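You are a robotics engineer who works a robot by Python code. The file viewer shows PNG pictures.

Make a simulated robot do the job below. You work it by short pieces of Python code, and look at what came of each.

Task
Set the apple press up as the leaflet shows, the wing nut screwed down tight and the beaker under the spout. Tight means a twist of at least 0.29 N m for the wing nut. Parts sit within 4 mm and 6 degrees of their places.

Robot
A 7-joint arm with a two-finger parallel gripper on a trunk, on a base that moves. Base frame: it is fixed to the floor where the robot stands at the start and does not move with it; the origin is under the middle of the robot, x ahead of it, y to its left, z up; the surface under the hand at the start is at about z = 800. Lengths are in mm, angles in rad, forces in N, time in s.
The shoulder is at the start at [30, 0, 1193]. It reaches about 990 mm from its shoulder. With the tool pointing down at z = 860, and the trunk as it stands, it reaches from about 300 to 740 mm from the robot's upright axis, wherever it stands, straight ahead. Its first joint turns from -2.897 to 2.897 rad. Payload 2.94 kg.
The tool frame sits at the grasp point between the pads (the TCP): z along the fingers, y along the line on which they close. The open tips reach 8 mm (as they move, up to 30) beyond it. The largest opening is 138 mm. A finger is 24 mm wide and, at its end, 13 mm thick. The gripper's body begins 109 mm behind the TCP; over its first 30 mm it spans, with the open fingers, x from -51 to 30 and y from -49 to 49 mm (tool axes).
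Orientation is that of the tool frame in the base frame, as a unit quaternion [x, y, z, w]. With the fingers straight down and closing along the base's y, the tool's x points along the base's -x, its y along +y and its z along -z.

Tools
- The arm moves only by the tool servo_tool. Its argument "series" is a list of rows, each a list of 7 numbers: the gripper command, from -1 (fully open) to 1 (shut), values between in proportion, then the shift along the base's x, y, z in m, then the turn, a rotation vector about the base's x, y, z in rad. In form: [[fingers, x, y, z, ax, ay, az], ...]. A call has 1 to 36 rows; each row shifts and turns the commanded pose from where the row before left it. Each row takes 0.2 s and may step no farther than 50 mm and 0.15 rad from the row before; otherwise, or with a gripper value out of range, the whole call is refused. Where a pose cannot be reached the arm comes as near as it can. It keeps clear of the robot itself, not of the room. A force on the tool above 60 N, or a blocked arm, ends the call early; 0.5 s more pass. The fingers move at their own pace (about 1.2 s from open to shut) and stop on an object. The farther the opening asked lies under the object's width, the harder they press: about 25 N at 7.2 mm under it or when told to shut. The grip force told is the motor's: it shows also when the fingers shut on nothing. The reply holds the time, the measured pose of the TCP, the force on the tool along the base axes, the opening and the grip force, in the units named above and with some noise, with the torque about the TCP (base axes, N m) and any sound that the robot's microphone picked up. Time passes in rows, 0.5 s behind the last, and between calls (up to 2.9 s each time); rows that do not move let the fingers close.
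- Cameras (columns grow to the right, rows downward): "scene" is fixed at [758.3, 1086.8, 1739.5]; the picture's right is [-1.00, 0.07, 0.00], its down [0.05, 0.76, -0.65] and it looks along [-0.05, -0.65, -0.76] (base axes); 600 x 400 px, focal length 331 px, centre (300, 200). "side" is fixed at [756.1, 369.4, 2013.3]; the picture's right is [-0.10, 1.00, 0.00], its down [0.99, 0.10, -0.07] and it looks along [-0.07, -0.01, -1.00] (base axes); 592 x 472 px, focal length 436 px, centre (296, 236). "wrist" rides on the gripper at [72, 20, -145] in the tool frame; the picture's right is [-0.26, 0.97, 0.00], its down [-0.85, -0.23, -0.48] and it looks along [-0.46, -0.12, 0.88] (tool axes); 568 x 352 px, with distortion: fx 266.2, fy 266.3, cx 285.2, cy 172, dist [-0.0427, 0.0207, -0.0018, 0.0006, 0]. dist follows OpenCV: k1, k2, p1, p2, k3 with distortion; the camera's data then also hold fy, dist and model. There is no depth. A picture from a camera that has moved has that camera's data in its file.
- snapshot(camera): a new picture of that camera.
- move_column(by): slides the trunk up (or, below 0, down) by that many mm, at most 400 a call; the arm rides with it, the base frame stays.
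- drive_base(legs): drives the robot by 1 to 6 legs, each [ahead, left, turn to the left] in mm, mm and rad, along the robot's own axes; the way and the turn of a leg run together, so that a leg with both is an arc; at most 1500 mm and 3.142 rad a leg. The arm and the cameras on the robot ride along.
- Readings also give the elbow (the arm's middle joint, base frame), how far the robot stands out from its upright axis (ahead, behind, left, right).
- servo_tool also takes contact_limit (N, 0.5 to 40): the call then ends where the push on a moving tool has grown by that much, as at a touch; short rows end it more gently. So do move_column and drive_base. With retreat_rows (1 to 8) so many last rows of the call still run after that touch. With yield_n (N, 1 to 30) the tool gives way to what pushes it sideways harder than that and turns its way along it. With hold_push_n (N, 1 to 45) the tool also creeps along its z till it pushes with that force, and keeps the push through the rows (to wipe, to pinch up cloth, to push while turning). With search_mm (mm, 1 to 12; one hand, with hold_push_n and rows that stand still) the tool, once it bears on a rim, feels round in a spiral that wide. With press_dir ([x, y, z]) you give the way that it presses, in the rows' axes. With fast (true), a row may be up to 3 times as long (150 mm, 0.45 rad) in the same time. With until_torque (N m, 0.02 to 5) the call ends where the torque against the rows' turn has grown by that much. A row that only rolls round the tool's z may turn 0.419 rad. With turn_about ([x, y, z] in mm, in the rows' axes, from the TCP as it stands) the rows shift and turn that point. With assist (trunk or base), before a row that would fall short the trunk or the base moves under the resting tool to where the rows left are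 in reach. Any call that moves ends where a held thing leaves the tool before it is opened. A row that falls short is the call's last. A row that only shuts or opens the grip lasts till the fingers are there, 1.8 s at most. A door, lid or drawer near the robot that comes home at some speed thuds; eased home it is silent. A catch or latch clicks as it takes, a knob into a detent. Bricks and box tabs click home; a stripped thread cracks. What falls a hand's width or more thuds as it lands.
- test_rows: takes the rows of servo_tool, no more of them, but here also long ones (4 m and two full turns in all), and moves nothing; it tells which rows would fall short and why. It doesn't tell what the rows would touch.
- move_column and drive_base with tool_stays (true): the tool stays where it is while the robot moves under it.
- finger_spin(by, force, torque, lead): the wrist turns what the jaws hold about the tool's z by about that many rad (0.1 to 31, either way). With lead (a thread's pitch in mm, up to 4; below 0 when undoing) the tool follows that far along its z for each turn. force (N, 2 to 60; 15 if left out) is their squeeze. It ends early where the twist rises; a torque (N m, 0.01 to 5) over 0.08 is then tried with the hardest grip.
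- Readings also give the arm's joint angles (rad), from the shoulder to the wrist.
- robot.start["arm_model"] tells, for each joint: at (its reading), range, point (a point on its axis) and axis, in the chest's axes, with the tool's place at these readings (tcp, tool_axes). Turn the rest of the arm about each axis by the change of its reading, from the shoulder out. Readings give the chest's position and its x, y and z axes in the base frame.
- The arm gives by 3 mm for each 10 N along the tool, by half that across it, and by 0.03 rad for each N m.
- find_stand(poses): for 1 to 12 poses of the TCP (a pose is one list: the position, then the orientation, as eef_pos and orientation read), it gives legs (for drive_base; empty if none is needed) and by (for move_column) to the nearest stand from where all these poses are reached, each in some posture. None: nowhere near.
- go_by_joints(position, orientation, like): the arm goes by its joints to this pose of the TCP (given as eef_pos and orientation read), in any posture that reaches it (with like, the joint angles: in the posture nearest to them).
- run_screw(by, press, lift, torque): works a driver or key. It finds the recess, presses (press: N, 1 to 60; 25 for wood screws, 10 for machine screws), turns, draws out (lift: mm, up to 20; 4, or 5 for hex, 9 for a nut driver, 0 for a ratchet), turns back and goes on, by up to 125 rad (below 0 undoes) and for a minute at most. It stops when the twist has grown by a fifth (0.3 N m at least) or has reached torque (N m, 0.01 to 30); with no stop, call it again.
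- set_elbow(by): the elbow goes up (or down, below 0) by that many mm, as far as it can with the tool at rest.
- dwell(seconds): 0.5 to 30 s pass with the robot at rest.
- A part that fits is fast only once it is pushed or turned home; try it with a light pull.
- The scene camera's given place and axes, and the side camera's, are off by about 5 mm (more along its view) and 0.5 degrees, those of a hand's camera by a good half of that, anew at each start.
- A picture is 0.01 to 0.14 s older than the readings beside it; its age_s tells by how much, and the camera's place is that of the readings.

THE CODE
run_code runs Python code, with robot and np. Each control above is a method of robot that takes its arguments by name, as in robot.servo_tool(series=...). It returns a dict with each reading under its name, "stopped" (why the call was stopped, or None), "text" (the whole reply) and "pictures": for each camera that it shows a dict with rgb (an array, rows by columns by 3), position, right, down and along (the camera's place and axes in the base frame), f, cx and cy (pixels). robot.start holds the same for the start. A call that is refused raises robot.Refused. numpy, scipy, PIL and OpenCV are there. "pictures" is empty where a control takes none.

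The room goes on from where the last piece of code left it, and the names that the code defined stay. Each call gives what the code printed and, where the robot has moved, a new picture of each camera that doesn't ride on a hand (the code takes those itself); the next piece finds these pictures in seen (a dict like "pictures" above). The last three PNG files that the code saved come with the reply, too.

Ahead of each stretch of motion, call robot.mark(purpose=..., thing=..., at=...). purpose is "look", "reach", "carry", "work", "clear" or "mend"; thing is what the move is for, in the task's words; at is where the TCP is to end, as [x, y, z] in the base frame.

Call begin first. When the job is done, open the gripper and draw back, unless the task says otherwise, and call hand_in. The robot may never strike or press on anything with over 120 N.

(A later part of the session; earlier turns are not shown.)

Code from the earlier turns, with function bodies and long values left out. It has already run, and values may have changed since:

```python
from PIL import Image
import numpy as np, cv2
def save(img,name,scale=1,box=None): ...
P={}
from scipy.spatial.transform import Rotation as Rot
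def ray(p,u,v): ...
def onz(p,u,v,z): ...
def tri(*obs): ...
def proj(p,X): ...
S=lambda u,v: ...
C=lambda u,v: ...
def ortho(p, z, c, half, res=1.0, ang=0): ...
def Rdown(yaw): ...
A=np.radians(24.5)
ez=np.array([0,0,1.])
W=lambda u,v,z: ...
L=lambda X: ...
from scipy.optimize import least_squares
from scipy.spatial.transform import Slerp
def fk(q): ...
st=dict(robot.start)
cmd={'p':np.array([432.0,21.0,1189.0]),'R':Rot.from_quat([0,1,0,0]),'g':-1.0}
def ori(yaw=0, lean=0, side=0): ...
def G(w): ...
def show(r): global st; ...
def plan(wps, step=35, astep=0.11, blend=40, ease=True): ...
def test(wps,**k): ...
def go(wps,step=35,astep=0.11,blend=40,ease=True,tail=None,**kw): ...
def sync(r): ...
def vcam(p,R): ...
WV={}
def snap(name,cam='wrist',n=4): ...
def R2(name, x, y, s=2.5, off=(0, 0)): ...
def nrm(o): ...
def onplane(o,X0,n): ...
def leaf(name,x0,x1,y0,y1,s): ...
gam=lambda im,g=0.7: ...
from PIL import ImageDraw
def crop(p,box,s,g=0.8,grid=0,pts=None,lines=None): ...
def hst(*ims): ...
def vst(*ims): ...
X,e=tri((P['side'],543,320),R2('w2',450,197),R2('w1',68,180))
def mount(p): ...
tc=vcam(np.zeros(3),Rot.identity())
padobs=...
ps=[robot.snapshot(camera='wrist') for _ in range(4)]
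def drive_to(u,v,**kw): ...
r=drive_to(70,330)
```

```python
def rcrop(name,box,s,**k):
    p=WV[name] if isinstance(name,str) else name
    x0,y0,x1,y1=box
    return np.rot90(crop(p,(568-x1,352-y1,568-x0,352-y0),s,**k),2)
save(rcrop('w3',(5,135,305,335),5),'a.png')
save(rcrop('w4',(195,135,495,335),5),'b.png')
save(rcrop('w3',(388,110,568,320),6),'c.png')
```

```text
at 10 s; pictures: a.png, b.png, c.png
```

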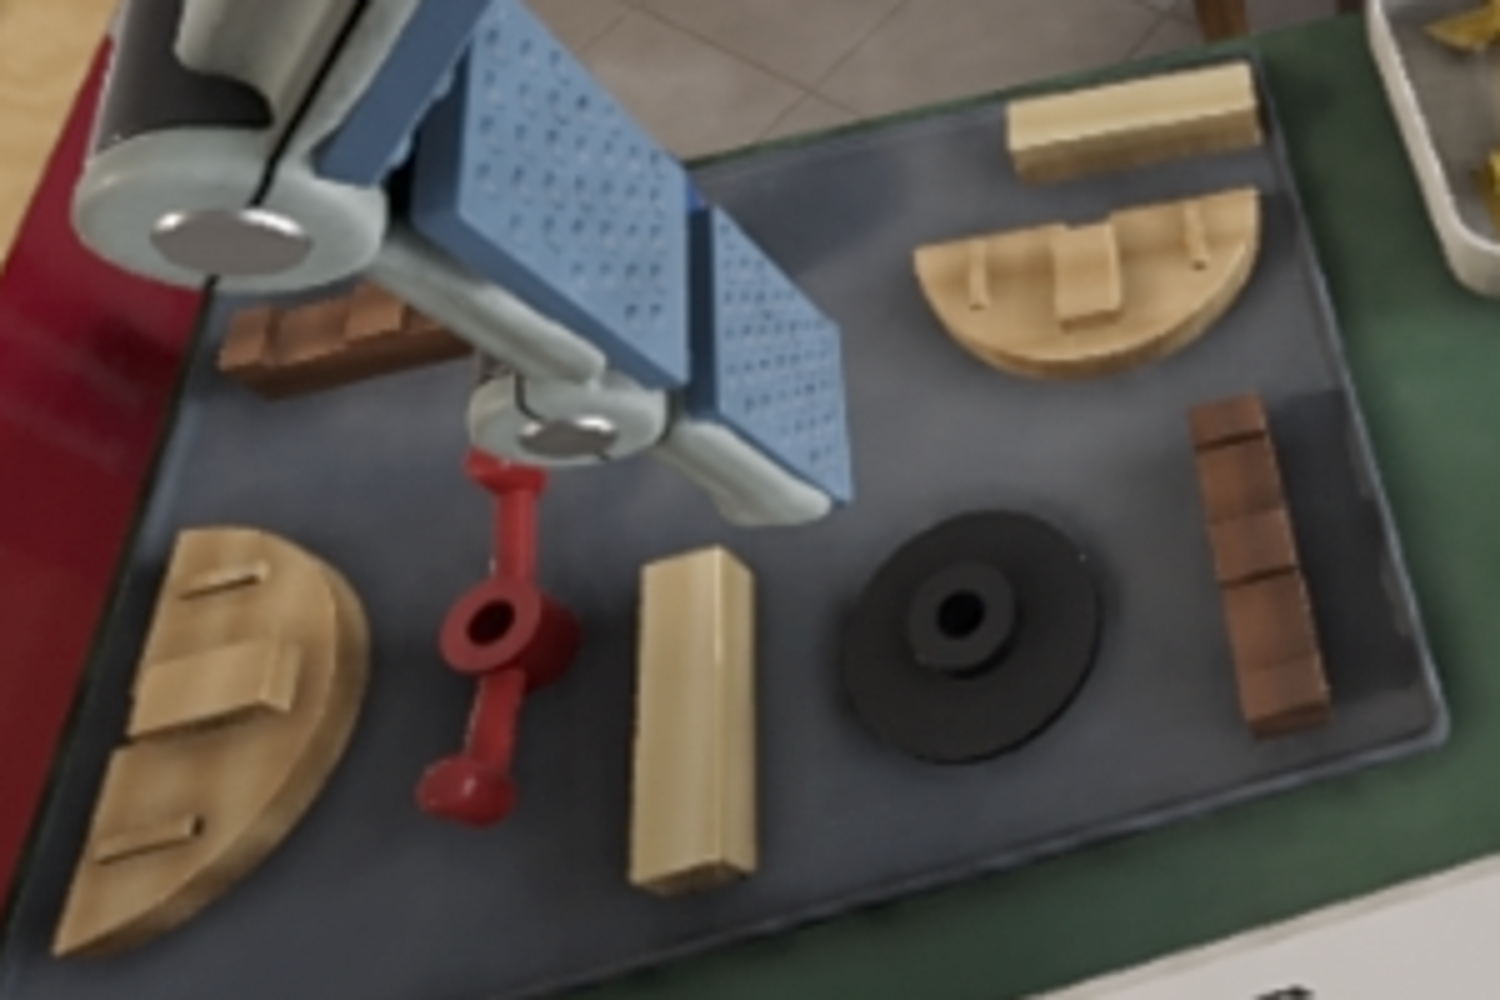

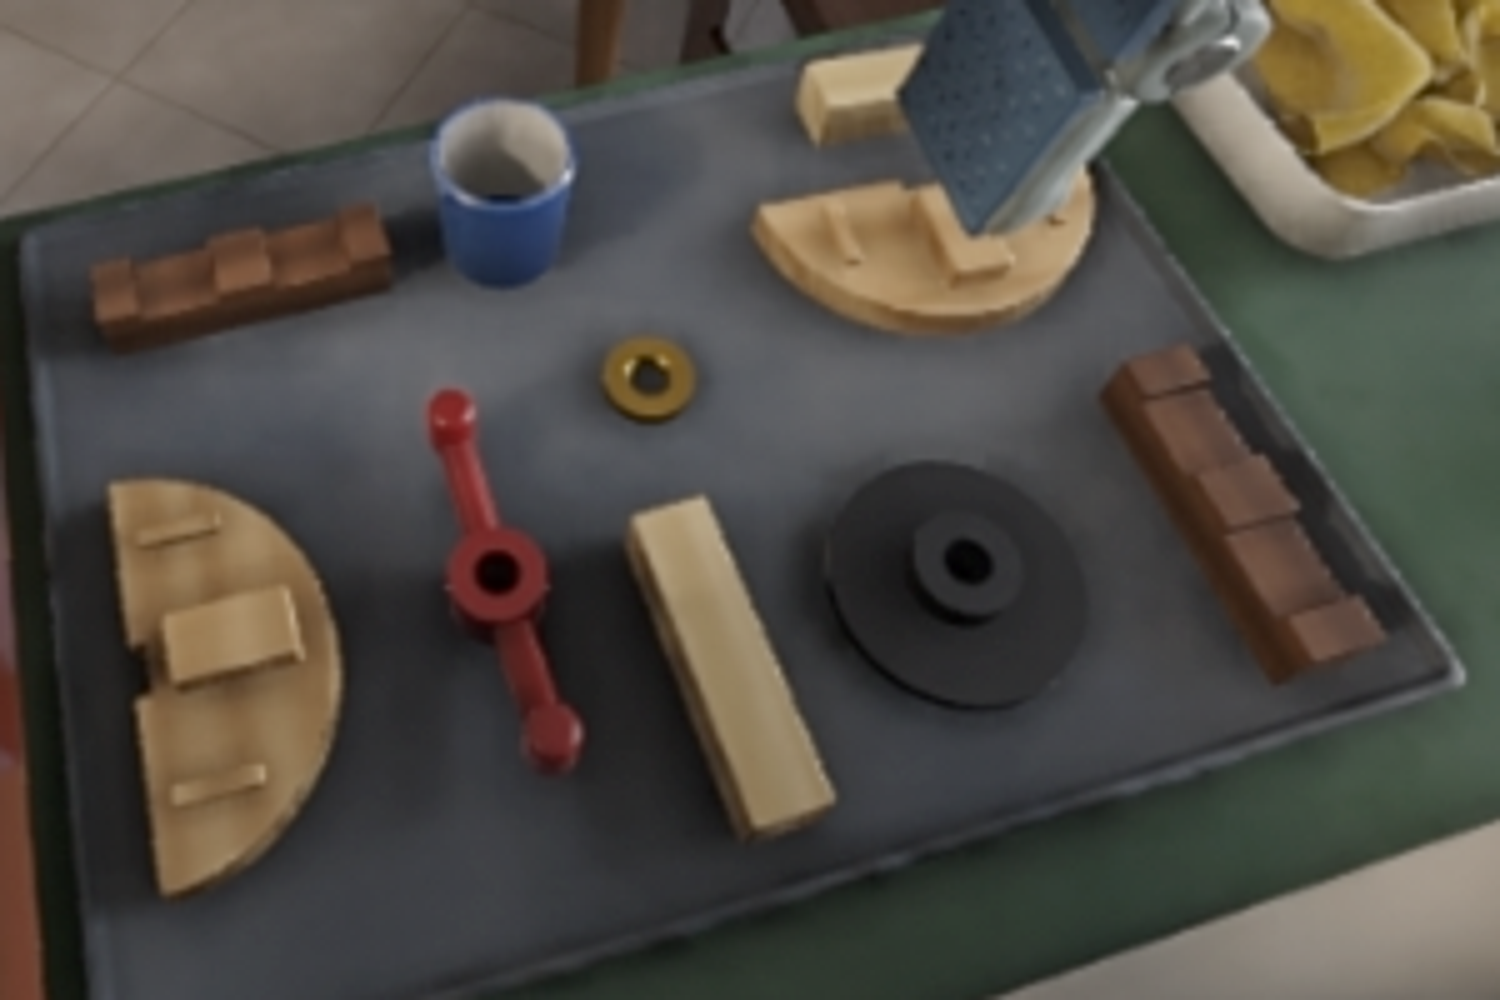

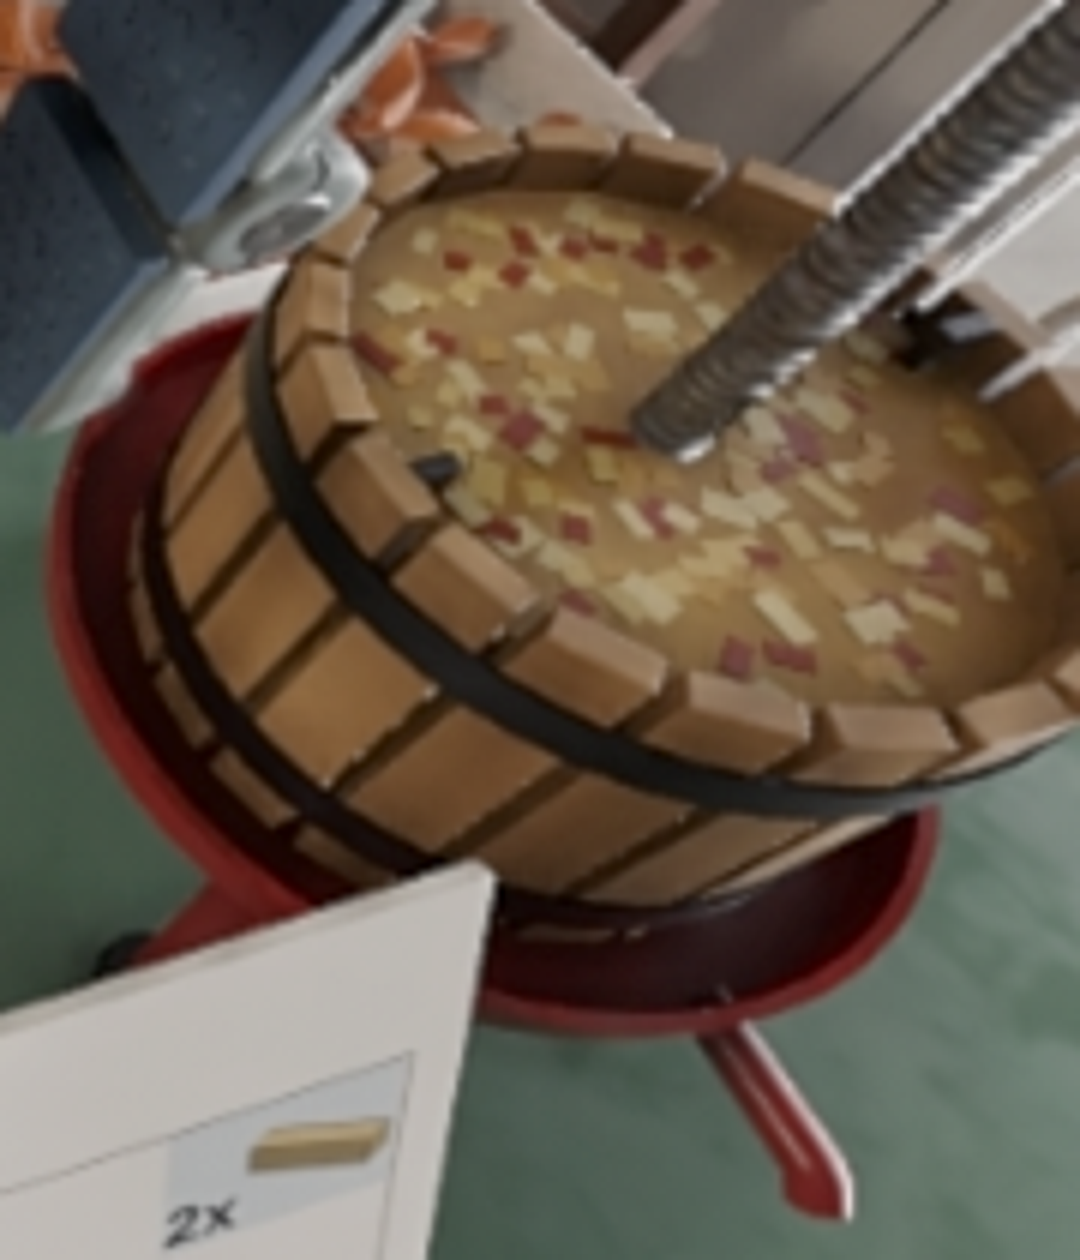

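```python
OBS={}
def add(view,off,s,rot,**pts):
    for k,(x,y) in pts.items():
        u,v=off[0]+x/s,off[1]+y/s
        if rot: u,v=568-u,352-v
        OBS.setdefault(k,{})[view]=(u-.5,v-.5)
add('w3',(5,135),5,1,plate=(961,613),nut=(490,621),l2fl=(641,567),l2fr=(719,545),l2nl=(630,881),l2nr=(718,861),h2f=(180,531),h2n=(52,953),h1l=(914,249),h1r=(1258,187),d1fl=(1189,406),d1fr=(1259,392),d1nl=(1247,721),d1nr=(1331,700),l1fl=(1005,102),l1fr=(1250,61),l1nl=(1010,149),l1nr=(1257,105),d2fl=(236,311))
add('w4',(195,135),5,1,plate=(967,561),nut=(497,571),washer=(649,376),l2fl=(630,516),l2fr=(704,495),l2nl=(753,833),l2nr=(836,800),h2f=(108,483),h2n=(162,895),h1l=(759,206),d1fl=(1127,363),d1fr=(1190,344),d1nl=(1314,662),d1nr=(1387,638),l1fl=(806,63),l1nl=(826,105),beaker=(503,151),d2fl=(91,265),d2fr=(376,203))
add('side0',(280,130),6,0,plate=(430,428),nut=(797,390),washer=(669,600),l2nl=(609,221),l2fl=(700,444),h2n=(1006,156),h2f=(1118,460),h1l=(575,770),h1r=(251,863),d1nl=(196,357),d1nr=(138,373),d1fl=(281,607),d1fr=(221,629),l1nl=(505,878),l1fl=(523,940),l1nr=(263,943),l1fr=(284,1008),beaker=(843,743),d2fl=(1190,654),d2fr=(936,741))
add('w0',(275,120),7,0,mA=(776,757),mB=(710,789),mC=(683,876),mD=(629,879),mE=(612,646),mF=(571,743),mG=(459,947),mH=(349,623),mI=(491,571),mJ=(453,674),mK=(623,574))
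add('w3',(388,110),6,1,mA=(376,353),mB=(442,343),mC=(457,262),mD=(514,272),mE=(574,527),mF=(607,436),mG=(697,256),mH=(908,657),mI=(738,657),mJ=(762,555),mK=(575,602),ltr=(494,878),lin=(412,1051))
add('w1',(323,32),7,1,mA=(240,311),mB=(313,305),mC=(343,255),mE=(402,413),mF=(451,356),mJ=(575,425))
add('side0',(120,160),8,0,mA=(615,568),mB=(556,583),mE=(516,410),mF=(459,495),mG=(312,688),mH=(327,317),mI=(446,310),mJ=(387,394),mK=(537,347),mC=(513,671),mD=(468,660),stop=(277,458))
add('w1',(0,0),2.5,1,ltr=(812,197),lbr=(878,736),lin=(802,271));add('w2',(0,0),2.5,1,ltr=(1410,151),lbr=(1316,804),lin=(1372,233));add('w0',(0,0),2,0,lbr=(661,74))
add('scene0',(190,80),4,0,washer=(578,802),plate=(641,657),nut=(722,840),beaker=(509,862),h2n=(917,957),h2f=(743,1064),h1r=(388,610),ltr=(643,172))
add('scene0',(260,80),10,0,stop=(443,153))
T0=np.array([72.,20,-145]);
C0=np.array([[-0.2625,0.9649,0.0],[-0.8487,-0.2309,-0.4758],[-0.4591,-0.1249,0.8796]]);U_,_,V_=np.linalg.svd(C0);C0=U_@V_
CAL={'wrist':np.zeros(6),'side':np.zeros(6),'scene':np.zeros(6)}
def kind(p): return 'wrist' if 'dist' in p else ('side' if p['f']>400 else 'scene')
def cal(p,x=None):
    if isinstance(p,str): p=WV[p]
    x=CAL[kind(p)] if x is None else x
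    M=np.stack([p['right'],p['down'],p['along']],1);c=dict(p)
    c['position']=p['position']+M@x[:3];M2=M@Rot.from_rotvec(x[3:]).as_matrix()
    c['right'],c['down'],c['along']=M2.T;return c
tc=dict(P['wrist']);tc['position']=T0;tc['right'],tc['down'],tc['along']=C0
def BA(verbose=True):
    names=[k for k in OBS if len(OBS[k])>1]
    X0=np.array([tri(*[(cal(v),*uv) for v,uv in OBS[k].items()])[0] for k in names])
    views=sorted({v for k in names for v in OBS[k]})
    idx={v:[i for i,k in enumerate(names) if v in OBS[k]] for v in views};uv={v:np.array([OBS[names[i]][v] for i in idx[v]]) for v in views}
    def res(x,rep=False):
        cs={'wrist':x[:6],'side':x[6:12],'scene':x[12:18]};hw,zt,zr,yr=x[18:22];X=x[22:].reshape(-1,3);out=[]
        for v in views:
            e=proj(cal(v,cs[kind(WV[v])]),X[idx[v]])-uv[v];out.append(e.ravel()/0.35)
            if rep: print(v,np.sqrt((e**2).mean()).round(2),[(names[idx[v][j]],e[j].round(1)) for j in range(len(e)) if np.abs(e[j]).max()>0.8])
        pp=np.array([[sx*hw,sy*(yr if k else 69.1),zr if k else zt] for _,sx,sy,k in padobs])
        e=proj(cal(tc,x[:6]),pp)-(np.array([o[0] for o in padobs])-.5);out.append((e/np.array([[0.5 if o[3]==0 else 1.0] for o in padobs])).ravel())
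        if rep: print('pads',e.round(1).tolist(),x[18:22])
        out+= [x[:3]/2.5,x[3:6]/0.005,x[6:9]/6,x[9:12]/0.009,x[12:15]/6,x[15:18]/0.009,[(hw-11.8)/0.3,(zt-8)/0.5,(yr-69.1)/0.7]]
        return np.concatenate(out)
    x0=np.r_[CAL['wrist'],CAL['side'],CAL['scene'],11.8,8,-26,69.1,X0.ravel()]
    s=least_squares(res,x0,loss='soft_l1',f_scale=2,x_scale='jac');x=s.x;res(x,verbose)
    CAL['wrist'],CAL['side'],CAL['scene']=x[:6],x[6:12],x[12:18]
    sd=np.sqrt(np.diag(np.linalg.inv(s.jac.T@s.jac)))
    print({k:(v[:3].round(1),(v[3:]*1000).round(1)) for k,v in CAL.items()},'sd',sd[:3],sd[3:6]*1000)
    return dict(zip(names,x[22:].reshape(-1,3)))
LM=BA()
for k,X in LM.items(): print(k,L(X).round(1),end='; ')
```

```text
scene0 0.22 []
side0 0.24 []
w0 0.19 []
w1 0.38 [('ltr', array([ 0.8, -0.2]))]
w2 0.64 [('ltr', array([-0.8, -0.3])), ('lin', array([-0.9, -0.6]))]
w3 0.23 [('l2nl', array([-0.1, -0.9]))]
w4 0.29 [('l2nl', array([-0. ,  0.9])), ('d1fl', array([0.3, 1. ]))]
pads [[0.8, -0.2], [0.4, 0.3], [0.0, -0.4], [-0.1, 0.8], [-0.9, 0.5], [-1.0, 0.0], [-0.8, 0.4], [-0.3, 0.2]] [ 11.786   3.052 -29.371  70.754]
{'wrist': (array([-0.7,  3.1, -5.8]), array([ 1.7,  3.1, -4.5])), 'side': (array([-1.5,  1.5, -0.2]), array([ 5.5,  3.2, -3.2])), 'scene': (array([ 2.9, -3.4,  3.8]), array([ 3.5, -4.6, -6.4]))} sd [0.288 0.778 1.142] [1.534 1.141 0.559]
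plate [715.3 227.9 835.7]; nut [753.6 389.9 843. ]; l2fl [761.1 338.8 841.7]; l2fr [761.2 310.4 842.9]; l2nl [652.1 335.8 840.5]; l2nr [652.4 308.  842. ]; h2f [829.8 520.8 831.7]; h2n [682.9 519.9 832.3]; h1l [882.5 237.2 833. ]; h1r [874.4  87.7 832.5]; d1fl [769.8 135.2 843.1]; d1fr [769.8 107.6 842.2]; d1nl [650.7 136.7 841.9]; d1nr [650.3 108.7 842.3]; l1fl [945.9 189.4 842.2]; l1fr [940.4  78.3 840.8]; l1nl [918.7 190.7 841.8]; l1nr [910.2  79.9 844.2]; d2fl [922.5 514.4 844.1]; washer [823.2 306.8 821.6]; beaker [907.5 343.8 876.5]; d2fr [922.4 394.3 841.3]; mA [ 680.5 -168.6  991.3]; mB [ 679.3 -186.5  990.5]; mC [ 700.1 -206.   990.5]; mD [ 693.2 -217.7  989.7]; mE [ 627.3 -182.3  990. ]; mF [ 645.7 -205.2  990.4]; mG [ 685.6 -264.3  989.3]; mH [ 582.6 -226.5  989.2]; mI [ 591.6 -192.9  989.6]; mJ [ 610.5 -215.9  989.8]; mK [ 611.6 -170.   989.4]; ltr [ 553.   -55.9 1069.5]; lin [ 538.   -47.2 1043.1]; stop [ 643.7 -220.7 1109.7]; lbr [403.  -57.  813.3];
at 10 s; pictures: none, as the robot has not moved
```

```python
VC={}
def cal(p,x=None):
    nm=p if isinstance(p,str) else None
    if nm: p=WV[nm]
    if x is None: x=CAL[kind(p)]+VC.get(nm,0)
    M=np.stack([p['right'],p['down'],p['along']],1);c=dict(p)
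    c['position']=p['position']+M@x[:3];M2=M@Rot.from_rotvec(x[3:]).as_matrix()
    c['right'],c['down'],c['along']=M2.T;return c
def BA(verbose=True,sp=0.5,sr=0.0015):
    names=[k for k in OBS if len(OBS[k])>1]
    X0=np.array([tri(*[(cal(v),*uv) for v,uv in OBS[k].items()])[0] for k in names])
    views=sorted({v for k in names for v in OBS[k]});wv=[v for v in views if kind(WV[v])=='wrist'];n0=22+6*len(wv)
    idx={v:[i for i,k in enumerate(names) if v in OBS[k]] for v in views};uv={v:np.array([OBS[names[i]][v] for i in idx[v]]) for v in views}
    def res(x,rep=False):
        cs={'wrist':x[:6],'side':x[6:12],'scene':x[12:18]};hw,zt,zr,yr=x[18:22];X=x[n0:].reshape(-1,3);out=[]
        vc=dict(zip(wv,x[22:n0].reshape(-1,6)))
        for v in views:
            e=proj(cal(v,cs[kind(WV[v])]+vc.get(v,0)),X[idx[v]])-uv[v];z=e.ravel()/0.35;out.append(z/(1+(z/2.5)**2)**.25)
            if rep: print(v,np.sqrt((e**2).mean()).round(2),(vc[v]*[1,1,1,1000,1000,1000]).round(1) if v in vc else '',[(names[idx[v][j]],e[j].round(1)) for j in range(len(e)) if np.abs(e[j]).max()>0.9])
        for v in wv: out.append(vc[v]/np.array([sp]*3+[sr]*3))
        pp=np.array([[sx*hw,sy*(yr if k else 69.1),zr if k else zt] for _,sx,sy,k in padobs])
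        e=proj(cal(tc,x[:6]),pp)-(np.array([o[0] for o in padobs])-.5);out.append((e/np.array([[0.5 if o[3]==0 else 1.0] for o in padobs])).ravel())
        if rep: print('pads',e.round(1).tolist(),x[18:22])
        out+= [x[:3]/2.5,x[3:6]/0.005,x[6:9]/6,x[9:12]/0.009,x[12:15]/6,x[15:18]/0.009,[(hw-11.8)/0.3,(zt-8)/0.4,(yr-69.1)/0.7]]
        return np.concatenate(out)
    x0=np.r_[CAL['wrist'],CAL['side'],CAL['scene'],11.8,8,-26,69.1,np.zeros(6*len(wv)),X0.ravel()]
    s=least_squares(res,x0,x_scale='jac');x=s.x;res(x,verbose)
    CAL['wrist'],CAL['side'],CAL['scene']=x[:6],x[6:12],x[12:18];VC.update(dict(zip(wv,x[22:n0].reshape(-1,6))))
    sd=np.sqrt(np.diag(np.linalg.inv(s.jac.T@s.jac)))
    print({k:(v[:3].round(1),(v[3:]*1000).round(1)) for k,v in CAL.items()},'sd',sd[:3],sd[3:6]*1000)
    return dict(zip(names,x[n0:].reshape(-1,3)))
LM=BA()
for k,X in LM.items(): print(k,L(X).round(1),end='; ')
def tcp_of(p):
    if isinstance(p,str): p=WV[p]
    M=np.stack([p['right'],p['down'],p['along']],1)@C0;R=Rot.from_matrix(M)
    return p['position']-R.apply(T0),R
print()
for k in ('w0','w1','w2','w3','w4'):
    p,R=tcp_of(k);print(k,L(p-WV[k]['cmd']['p']),L((R*WV[k]['cmd']['R'].inv()).as_rotvec())*1000,'|',L(p-WV[k]['st']['eef_pos']))
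```

```text
scene0 0.17  []
side0 0.21  []
w0 0.12 [ 0.5  0.2 -0.3 -0.3  2.2 -0.8] []
w1 0.18 [ 0.2 -0.2  0.3  0.5 -0.3  0.3] []
w2 0.14 [-0.5 -0.6 -0.4  0.9 -1.9  2.1] []
w3 0.18 [-0.2  0.1 -0.2  0.5 -0.7 -0.3] []
w4 0.26 [ 0.2  0.3  0.1 -1.   1.1 -0.7] [('l2nl', array([0. , 0.9]))]
pads [[0.3, -0.1], [0.0, 0.4], [0.1, -0.3], [0.1, 0.9], [-0.1, -0.0], [-0.1, -0.4], [-0.8, 0.2], [-0.2, 0.1]] [ 11.721   7.846 -24.491  70.23 ]
{'wrist': (array([-0.3,  0.7, -0.4]), array([ 0.6,  0.6, -3.1])), 'side': (array([-2.1, -1.3,  4.8]), array([1.1, 3.3, 1.4])), 'scene': (array([ 1.4, -1.2,  4.5]), array([ 2.5, -5.2, -0.7]))} sd [0.43  0.561 0.505] [2.952 2.146 1.275]
plate [717.7 226.9 828.8]; nut [756.5 389.3 835.6]; l2fl [764.  338.  834.4]; l2fr [764.  309.5 835.7]; l2nl [654.7 335.2 833.4]; l2nr [654.7 307.3 835. ]; h2f [833.5 520.6 823.7]; h2n [686.  520.1 824.3]; h1l [885.4 235.8 826.2]; h1r [876.4  85.9 826. ]; d1fl [772.  133.9 836.5]; d1fr [771.9 106.3 835.8]; d1nl [652.6 135.7 835.3]; d1nr [652.2 107.7 835.8]; l1fl [948.7 187.8 835.6]; l1fr [942.4  76.4 834.5]; l1nl [921.5 189.1 835.2]; l1nr [912.1  78.1 837.8]; d2fl [926.7 514.  836.1]; washer [826.2 305.8 814.9]; beaker [910.7 342.7 870.2]; d2fr [926.  393.3 834.5]; mA [ 680.7 -168.9  986.9]; mB [ 679.4 -186.7  986.1]; mC [ 700.1 -206.2  986.1]; mD [ 693.1 -217.7  985.7]; mE [ 627.5 -182.3  985.6]; mF [ 645.8 -205.2  986. ]; mG [ 685.4 -264.1  985.5]; mH [ 582.7 -226.1  985.4]; mI [ 591.8 -192.7  985.6]; mJ [ 610.7 -215.8  985.5]; mK [ 611.8 -169.9  985.4]; ltr [ 553.6  -56.7 1064.1]; lin [ 538.8  -47.8 1037.7]; stop [ 643.4 -220.6 1105.5]; lbr [403.7 -57.3 808.4]; 
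w0 [-0.94  -0.044  0.672] [ 1.076 -0.417 -1.35 ] | [-0.443 -0.161  0.772]
w1 [-0.502 -0.1    0.737] [-2.562 -0.577  2.076] | [-0.969 -0.024  1.137]
w2 [ 0.381  0.087 -0.295] [-5.785  0.019  3.359] | [0.631 0.269 0.005]
w3 [-0.898 -1.389 -1.128] [0.655 3.794 1.286] | [ 0.543  0.437 -1.128]
w4 [-0.609 -0.216  0.128] [-1.543  0.16   0.132] | [-0.609 -0.216  0.128]
at 10 s; pictures: none, as the robot has not moved
```

```python
def O(view,off,s,x,y,rot=1):
    u,v=off[0]+x/s,off[1]+y/s
    if rot: u,v=568-u,352-v
    return (cal(view),u-.5,v-.5)
a3=lambda x,y:O('w3',(5,135),5,x,y);a4=lambda x,y:O('w4',(195,135),5,x,y);s0=lambda x,y:O('side0',(280,130),6,x,y,0)
for obs in [(a4(163,615),a3(149,665),s0(1051,335)),(a4(288,587),a3(277,641),s0(958,366)),(a4(302,652),a3(265,703),s0(942,317)),(a4(173,683),a3(127,732),s0(1036,287))]:
    X,e=tri(*obs);print('handle',L(X),e)
def below(o,X):
    a,d=ray(*o);t=np.linalg.lstsq(np.c_[d,-ez],X-a,rcond=None)[0];return X[2]+t[1]
print('floor',below(a3(757,872),LM['l2nr']),below(a3(755,573),LM['l2fr']),below(a3(1021,183),LM['l1nl']),below(a4(1276,688),LM['d1nl']),below(a4(1099,399),LM['d1fl']),below(a4(816,145),LM['l1nl']))
def orth(view,z,c,half,res=0.25,g=0.8,grid=20,lines=None):
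    im=Image.fromarray(gam(ortho(cal(view),z,W(c[0],c[1],0),half,res,A),g));d=ImageDraw.Draw(im)
    f=lambda u,v:((c[1]+half[1]-v)/res,(c[0]+half[0]-u)/res)
    if grid:
        us=np.arange(np.ceil((c[0]-half[0])/grid)*grid,c[0]+half[0],grid);vs=np.arange(np.ceil((c[1]-half[1])/grid)*grid,c[1]+half[1],grid)
        for u in us:
            d.text((0,f(u,0)[1]-5),str(int(u)),fill=(255,255,0))
            for v in vs:
                x,y=f(u,v);d.line([x-2,y,x+2,y],fill=(0,255,0));d.line([x,y-2,x,y+2],fill=(0,255,0))
        for v in vs: d.text((f(0,v)[0]-10,0),str(int(v)),fill=(255,255,0))
    for l in (lines or []): d.line([f(*L(X)[:2]) for X in l],fill=(0,255,255))
    return np.array(im)
def circ(u,v,z,r,n=73,a0=0,a1=360): return np.array([W(u+r*np.cos(t),v+r*np.sin(t),z) for t in np.radians(np.linspace(a0,a1,n))])
PC=np.array([643.4,-220.6])
ls=[circ(*PC,1000,77),circ(*PC,1000,86),circ(*PC,1000,7)]
save(vst(hst(orth('w0',1000,PC,(100,100),.3,lines=ls),orth('w3',1000,PC,(100,100),.3,lines=ls)),hst(orth('side0',1000,PC,(100,100),.3,lines=ls),orth('w1',1000,PC,(100,100),.3,lines=ls))),'a.png')
```

```text
handle [770.622 504.712 838.865] [0.3, 0.5, 0.4]
handle [769.15  461.425 837.725] [0.4, 1.2, 1.0]
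handle [746.061 461.356 837.749] [0.3, 0.1, 0.2]
handle [747.348 505.389 838.701] [0.7, 0.7, 0.8]
floor 806.884581334283 806.2767473709735 810.5735539102841 807.8422059040547 805.8881909953242 808.8036970893739
at 10 s; pictures: a.png
```

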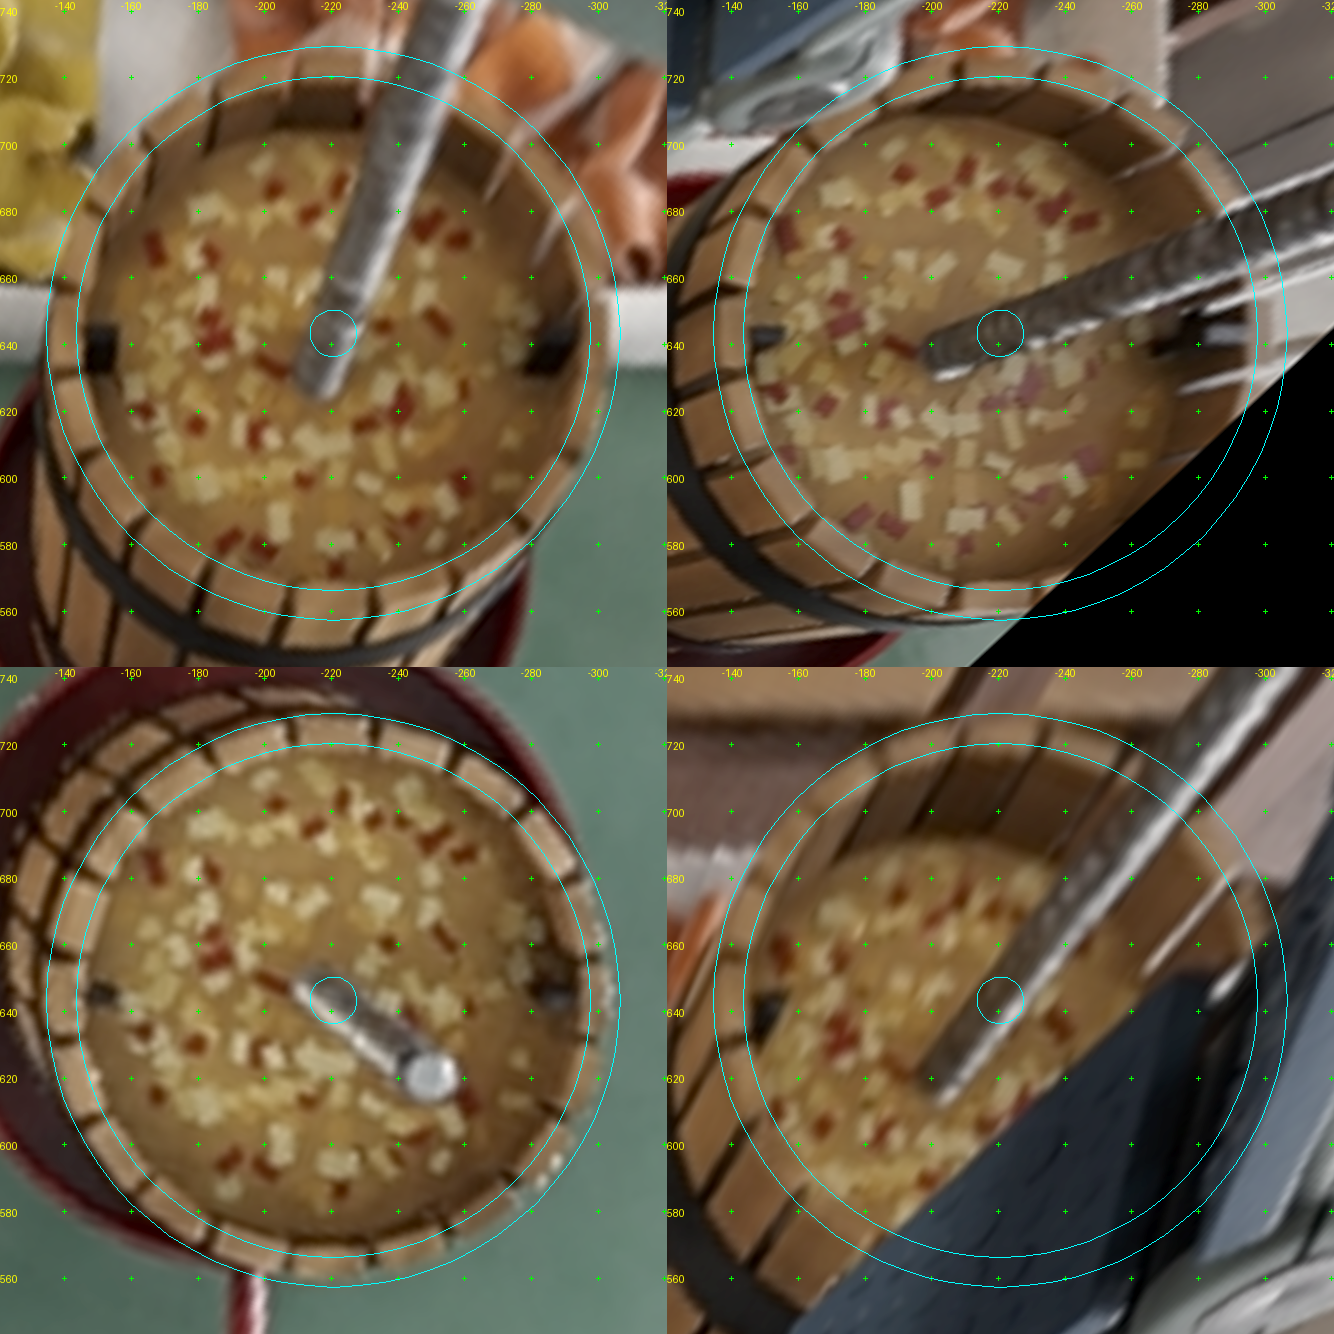

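```python
PC=np.array([644.,-219.5])
wp=[(W(755,480,975),ori(-90,0),G(38)),(W(758.3,483.2,897),ori(-90,0),G(38))]
t=test(wp)
if 'every row' in t['text']:
    r=go(wp,tail=[None]);snap('w5')
    save(rcrop('w5',(0,0,568,352),2.5),'a.png')
```

```text
19 every row is in reach
t 14.5 stop None | L [759.1 484.3 897.8] err [0.8 1.1 0.8] rot err [-0.004 -0.     0.007] | F [ 0.5 -0.3 -0.1] M [ 0.03 -0.   -0.02] open 37.7 gf 0.0
    q [-0.606, 1.223, 0.182, 0.785, -0.192, 1.148, 1.89] elbow [ 444.  389. 1285.] base [ 67. 330.] -24.2 chest z 1192.9
at 14 s; pictures: scene, side, a.png
```

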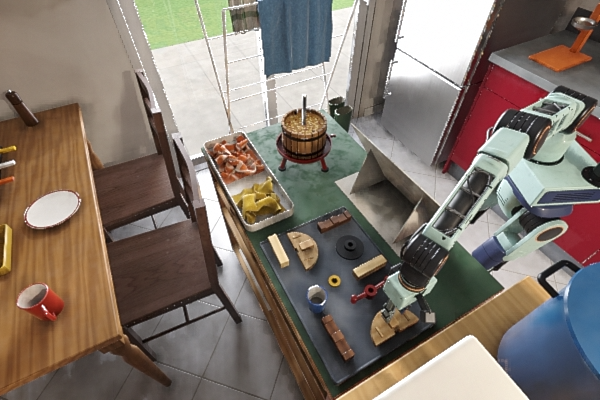

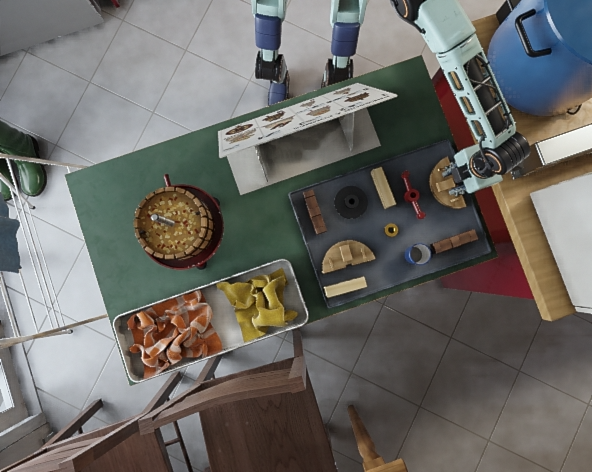

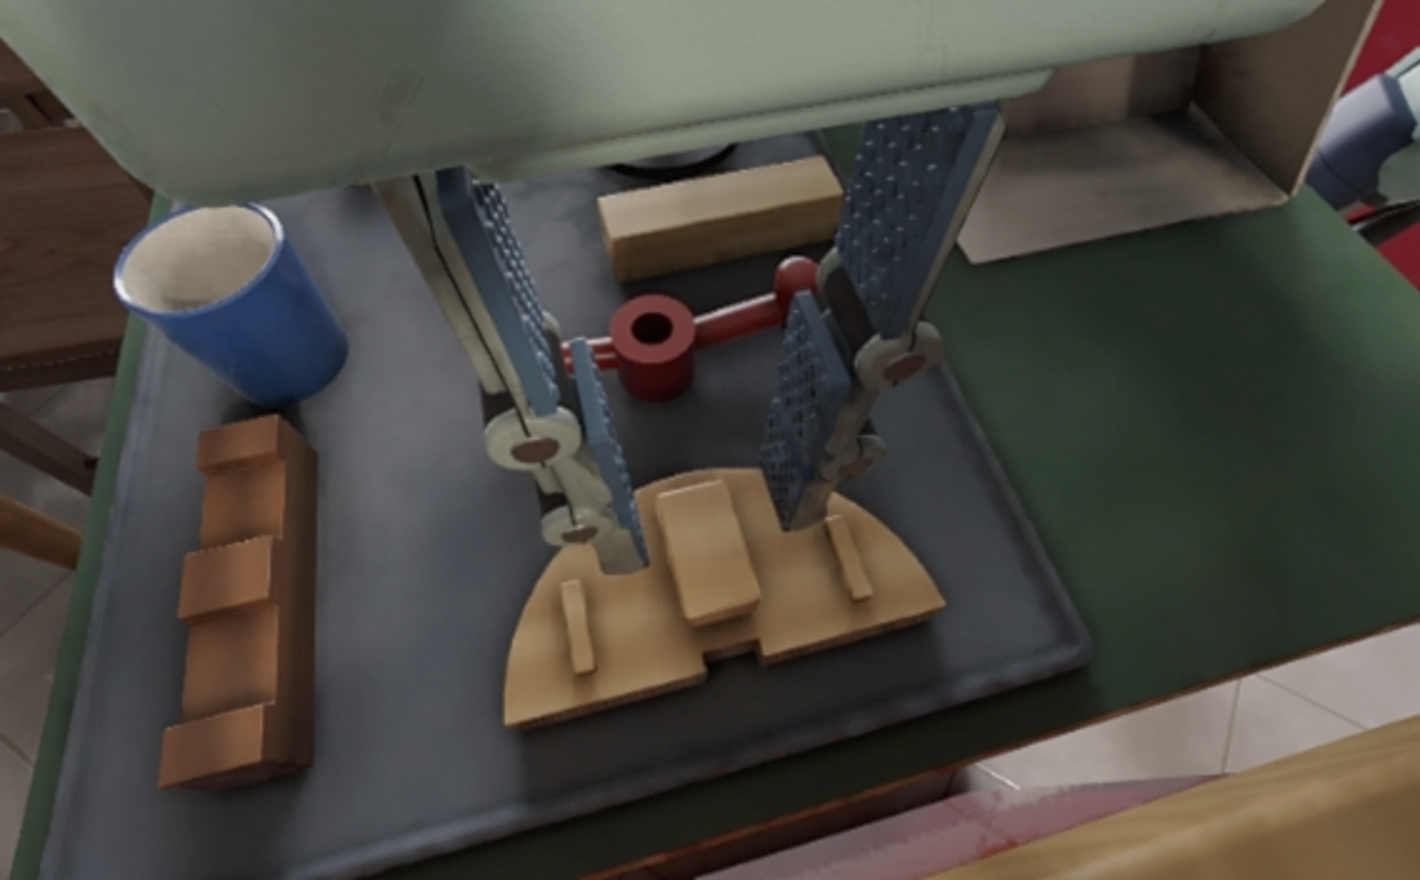

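```python
save(rcrop('w5',(190,170,390,300),7),'a.png')
save(rcrop('w5',(35,50,355,330),4),'b.png')
```

```text
at 14 s; pictures: a.png, b.png
```

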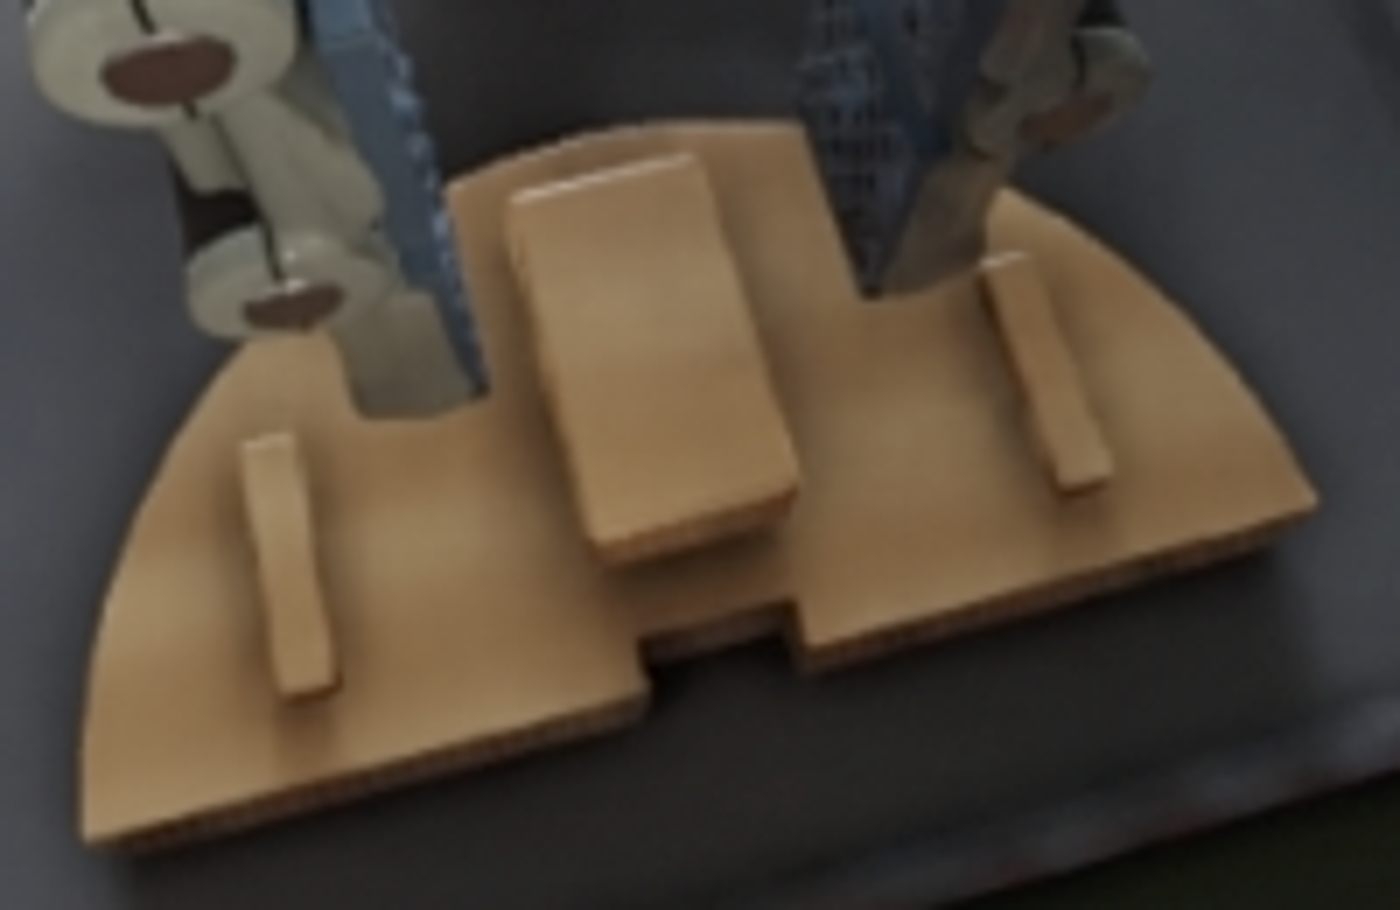

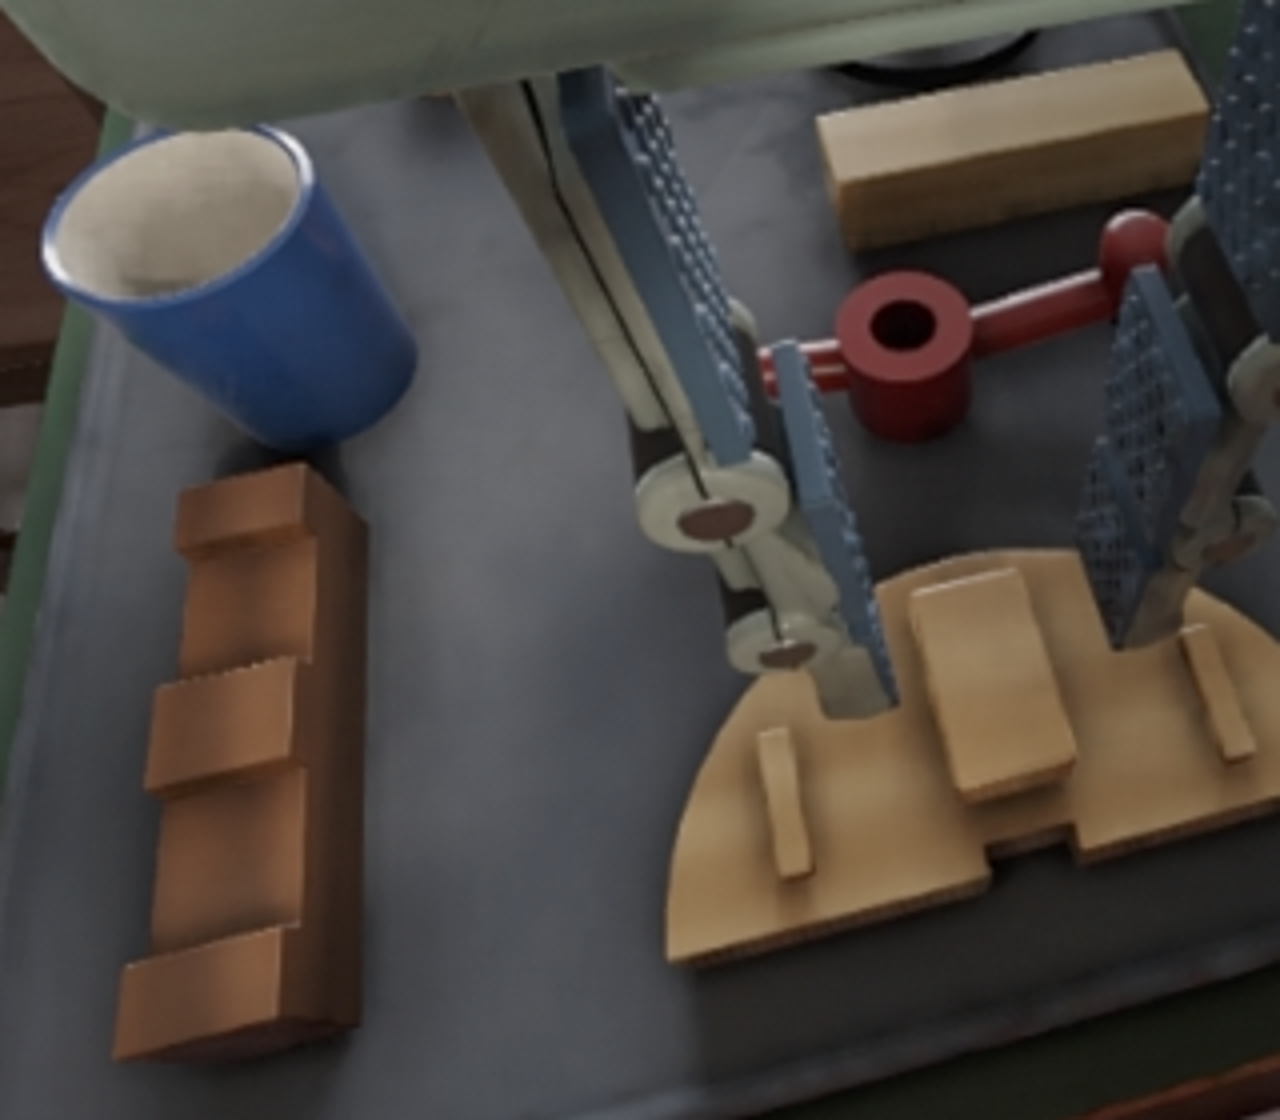

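```python
add('w5',(190,170),7,1,h2f=(82,841),h2n=(1319,500),k1=(594,547),k2=(511,196),k3=(696,152),k4=(799,480),n1=(648,690),n2=(806,650))
add('w4',(195,135),5,1,k1=(163,615),k2=(288,587),k3=(302,652),k4=(173,683),n1=(129,647),n2=(136,698),d2nl=(98,322),d2nr=(392,252))
add('w3',(5,135),5,1,k2=(277,641),k3=(265,703),k4=(127,732))
add('w5',(35,50),4,1,nut=(903,324),l2fr=(816,116),l2fl=(838,183),l2nr=(1177,49),l2nl=(1213,108),d2fl=(112,1060),d2nl=(280,1018),d2fr=(179,492),d2nr=(305,462))
add('side0',(280,130),6,0,d2nl=(1168,595))
LM=BA()
for k,X in LM.items(): print(k,L(X).round(1),end='; ')
a5=lambda x,y:O('w5',(190,170),7,x,y);b5=lambda x,y:O('w5',(35,50),4,x,y)
zb=np.mean([LM[k][2] for k in ('h2f','h2n','n1','n2')]);print('\nzb',zb)
arc=np.array([L(onz(*a5(*p),zb))[:2] for p in [(82,841),(82,740),(100,620),(150,490),(200,400),(245,345),(450,186),(560,140),(690,120),(800,124),(1005,188),(1100,255),(1200,350),(1270,435),(1319,500)]])
def fitc(pts):
    s=least_squares(lambda x:np.linalg.norm(pts-x[:2],axis=1)-x[2],np.r_[pts.mean(0),30]);return s.x,s.fun.round(1)
print(fitc(arc))
print('notch',[L(onz(*a5(*p),zb)).round(1) for p in [(648,690),(638,640),(795,600),(806,650)]])
print('ribs',[L(onz(*a5(*p),zb+5)).round(1) for p in [(243,440),(293,432),(334,683),(283,697),(984,263),(1030,252),(1113,474),(1064,487)]])
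print('floor',below(b5(359,1026),LM['d2nl']),below(b5(369,524),LM['d2nr']),below(b5(851,251),LM['l2fl']))
def TT(off,s,x,y): return (cal(tc),568-off[0]-x/s-.5,352-off[1]-y/s-.5)
ex_=np.array([1.,0,0]);ey_=np.array([0,1.,0])
print('tips',onplane(TT((190,170),7,490,394),ex_*11.7,ex_),onplane(TT((190,170),7,863,298),ex_*11.7,ex_))
zd=np.mean([LM[k][2] for k in ('d2fl','d2nl','d2fr','d2nr')])
print('dark steps',[L(onz(*b5(*p),zd)).round(1) for p in [(303,522),(296,657),(293,753),(282,928)]])
X=onz(*b5(293,753),zd);print('notch floor',below(b5(306,768),X))
```

```text
scene0 0.21  []
side0 0.24  []
w0 0.13 [ 0.5  0.2 -0.3 -0.3  2.1 -0.9] []
w1 0.18 [ 0.2 -0.2  0.3  0.5 -0.2  0.3] []
w2 0.13 [-0.5 -0.6 -0.4  0.9 -2.   2.1] []
w3 0.23 [-0.1  0.2 -0.2  0.5 -0.2 -0.1] [('k2', array([-0.4,  0.9]))]
w4 0.27 [ 0.2  0.3 -0.1 -1.2  1.2 -0.7] []
w5 0.14 [ 0.2  0.   0.3  0.2  0.  -0.1] []
pads [[0.2, -0.1], [-0.0, 0.4], [0.1, -0.3], [0.1, 0.9], [-0.1, -0.0], [-0.1, -0.4], [-0.8, 0.2], [-0.2, 0.1]] [ 11.716   7.835 -24.562  70.201]
{'wrist': (array([-0.4,  0.9, -0.4]), array([ 1.8,  1.2, -3.2])), 'side': (array([-1.2, -0.7,  4.7]), array([ 2.1,  3. , -0.1])), 'scene': (array([ 2.4, -1.3,  6.3]), array([ 2.1, -5.5, -2.9]))} sd [0.354 0.394 0.495] [1.821 1.662 1.208]
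plate [717.2 227.4 829.4]; nut [755.8 389.8 836.1]; l2fl [762.7 338.3 836.1]; l2fr [763.5 310.1 835.7]; l2nl [653.7 335.4 835.5]; l2nr [654.4 307.8 835.1]; h2f [831.9 520.3 825.4]; h2n [685.2 519.8 826. ]; h1l [884.8 236.4 826.6]; h1r [875.9  86.6 826.3]; d1fl [771.6 134.5 836.8]; d1fr [771.5 106.9 836. ]; d1nl [652.3 136.2 835.7]; d1nr [651.9 108.2 836.1]; l1fl [948.1 188.5 835.8]; l1fr [942.   77.2 834.4]; l1nl [920.9 189.8 835.4]; l1nr [911.7  78.8 837.8]; d2fl [925.6 514.2 837.1]; washer [825.5 306.4 815.8]; beaker [909.7 343.3 871. ]; d2fr [926.7 394.  835.8]; mA [ 680.8 -168.6  986.5]; mB [ 679.5 -186.4  985.6]; mC [ 700.2 -205.9  985.7]; mD [ 693.3 -217.4  985.3]; mE [ 627.6 -182.   985.2]; mF [ 645.9 -205.   985.6]; mG [ 685.6 -263.8  984.9]; mH [ 582.8 -225.9  985. ]; mI [ 591.9 -192.5  985.2]; mJ [ 610.8 -215.6  985.1]; mK [ 611.9 -169.7  985.1]; ltr [ 553.7  -56.5 1063.9]; lin [ 538.8  -47.7 1037.6]; stop [ 643.6 -220.5 1104.6]; lbr [403.4 -56.9 808.8]; k1 [770.2 506.  838. ]; k2 [769.4 462.6 838.4]; k3 [746.1 462.1 837.6]; k4 [746.4 505.1 839.7]; n1 [767.7 520.3 825.7]; n2 [749.1 520.6 825.6]; d2nl [897.2 514.6 837.1]; d2nr [898.7 393.4 836. ]; 
zb 825.681853656765
(array([758.874, 523.544,  72.832]), array([ 0. ,  0.1,  0.2, -0.2, -0. , -0.3, -0.3,  0.4,  0.4,  0.4,  0.3, -0.7, -1. , -0.3,  1.1]))
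notch [array([767.7, 520.3, 825.7]), array([767.4, 514.6, 825.7]), array([748.7, 514.9, 825.7]), array([749.1, 520.6, 825.7])]
ribs [array([806.8, 481.6, 830.7]), array([801. , 482.2, 830.7]), array([801.4, 511.6, 830.7]), array([807.1, 511.7, 830.7]), array([715. , 482.5, 830.7]), array([709. , 482.6, 830.7]), array([709.3, 511.5, 830.7]), array([715.4, 511.4, 830.7])]
floor 810.2432178196157 806.1935436668085 809.6321739692888
tips [11.7   19.08  28.936] [ 11.7   -19.078  28.79 ]
dark steps [array([898.1, 410.2, 836.5]), array([898. , 443.4, 836.5]), array([897.6, 464.7, 836.5]), array([898. , 498.7, 836.5])]
notch floor 830.2271551247851
at 14 s; pictures: none, as the robot has not moved
```

```python
def est(view):
    c=cal(view);m=cal(tc)
    Mc=np.stack([c['right'],c['down'],c['along']],1);Mm=np.stack([m['right'],m['down'],m['along']],1)
    R=Rot.from_matrix(Mc@Mm.T);return c['position']-R.apply(m['position']),R
def syncv(view):
    # take the best estimate of the present pose as the origin for the next rows
    p,R=est(view);s=WV[view]['st']
    p2=np.array(s['eef_pos']);R2_=Rot.from_quat(s['orientation'])
    w=0.25 if view in VC else 0.5
    pn=(1-w)*p+w*p2;Rn=Slerp([0,1],Rot.concatenate([R,R2_]))(w)
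    print('sync',L(pn-cmd['p']).round(1),L((Rn*cmd['R'].inv()).as_rotvec()).round(4));cmd['p'],cmd['R']=pn,Rn
syncv('w5')
r=go([(W(758.4,487,857.5),ori(-90,0))],step=18,contact_limit=8)
if not r['stopped']:
    r=robot.servo_tool(series=[[G(12),0,0,0,0,0,0]]);cmd['g']=G(12);show(r)
    snap('g1')
    save(rcrop('g1',(130,100,430,330),4),'a.png')
```

```text
sync [0.4 1.8 1.1] [-0.005  0.     0.006]
t 16.6 stop None | L [758.  485.9 857.4] err [-0.4 -1.1 -0.1] rot err [ 0.003 -0.001 -0.003] | F [ 1.5 -0.3 -1.2] M [ 0.02  0.04 -0.02] open 37.7 gf 0.0
    q [-0.592, 1.293, 0.216, 0.771, -0.23, 1.093, 1.909] elbow [ 447.  384. 1259.] base [ 67. 330.] -24.2 chest z 1193.0
t 17.3 stop None | L [758.  485.9 857.2] err [-0.4 -1.1 -0.3] rot err [ 0.003 -0.001 -0.003] | F [-0.5  0.2  0.1] M [-0.02  0.01 -0.01] open 24.8 gf 25.1
    q [-0.592, 1.293, 0.216, 0.771, -0.23, 1.091, 1.909] elbow [ 447.  384. 1259.] base [ 67. 330.] -24.2 chest z 1193.0
at 17 s; pictures: scene, side, a.png
```

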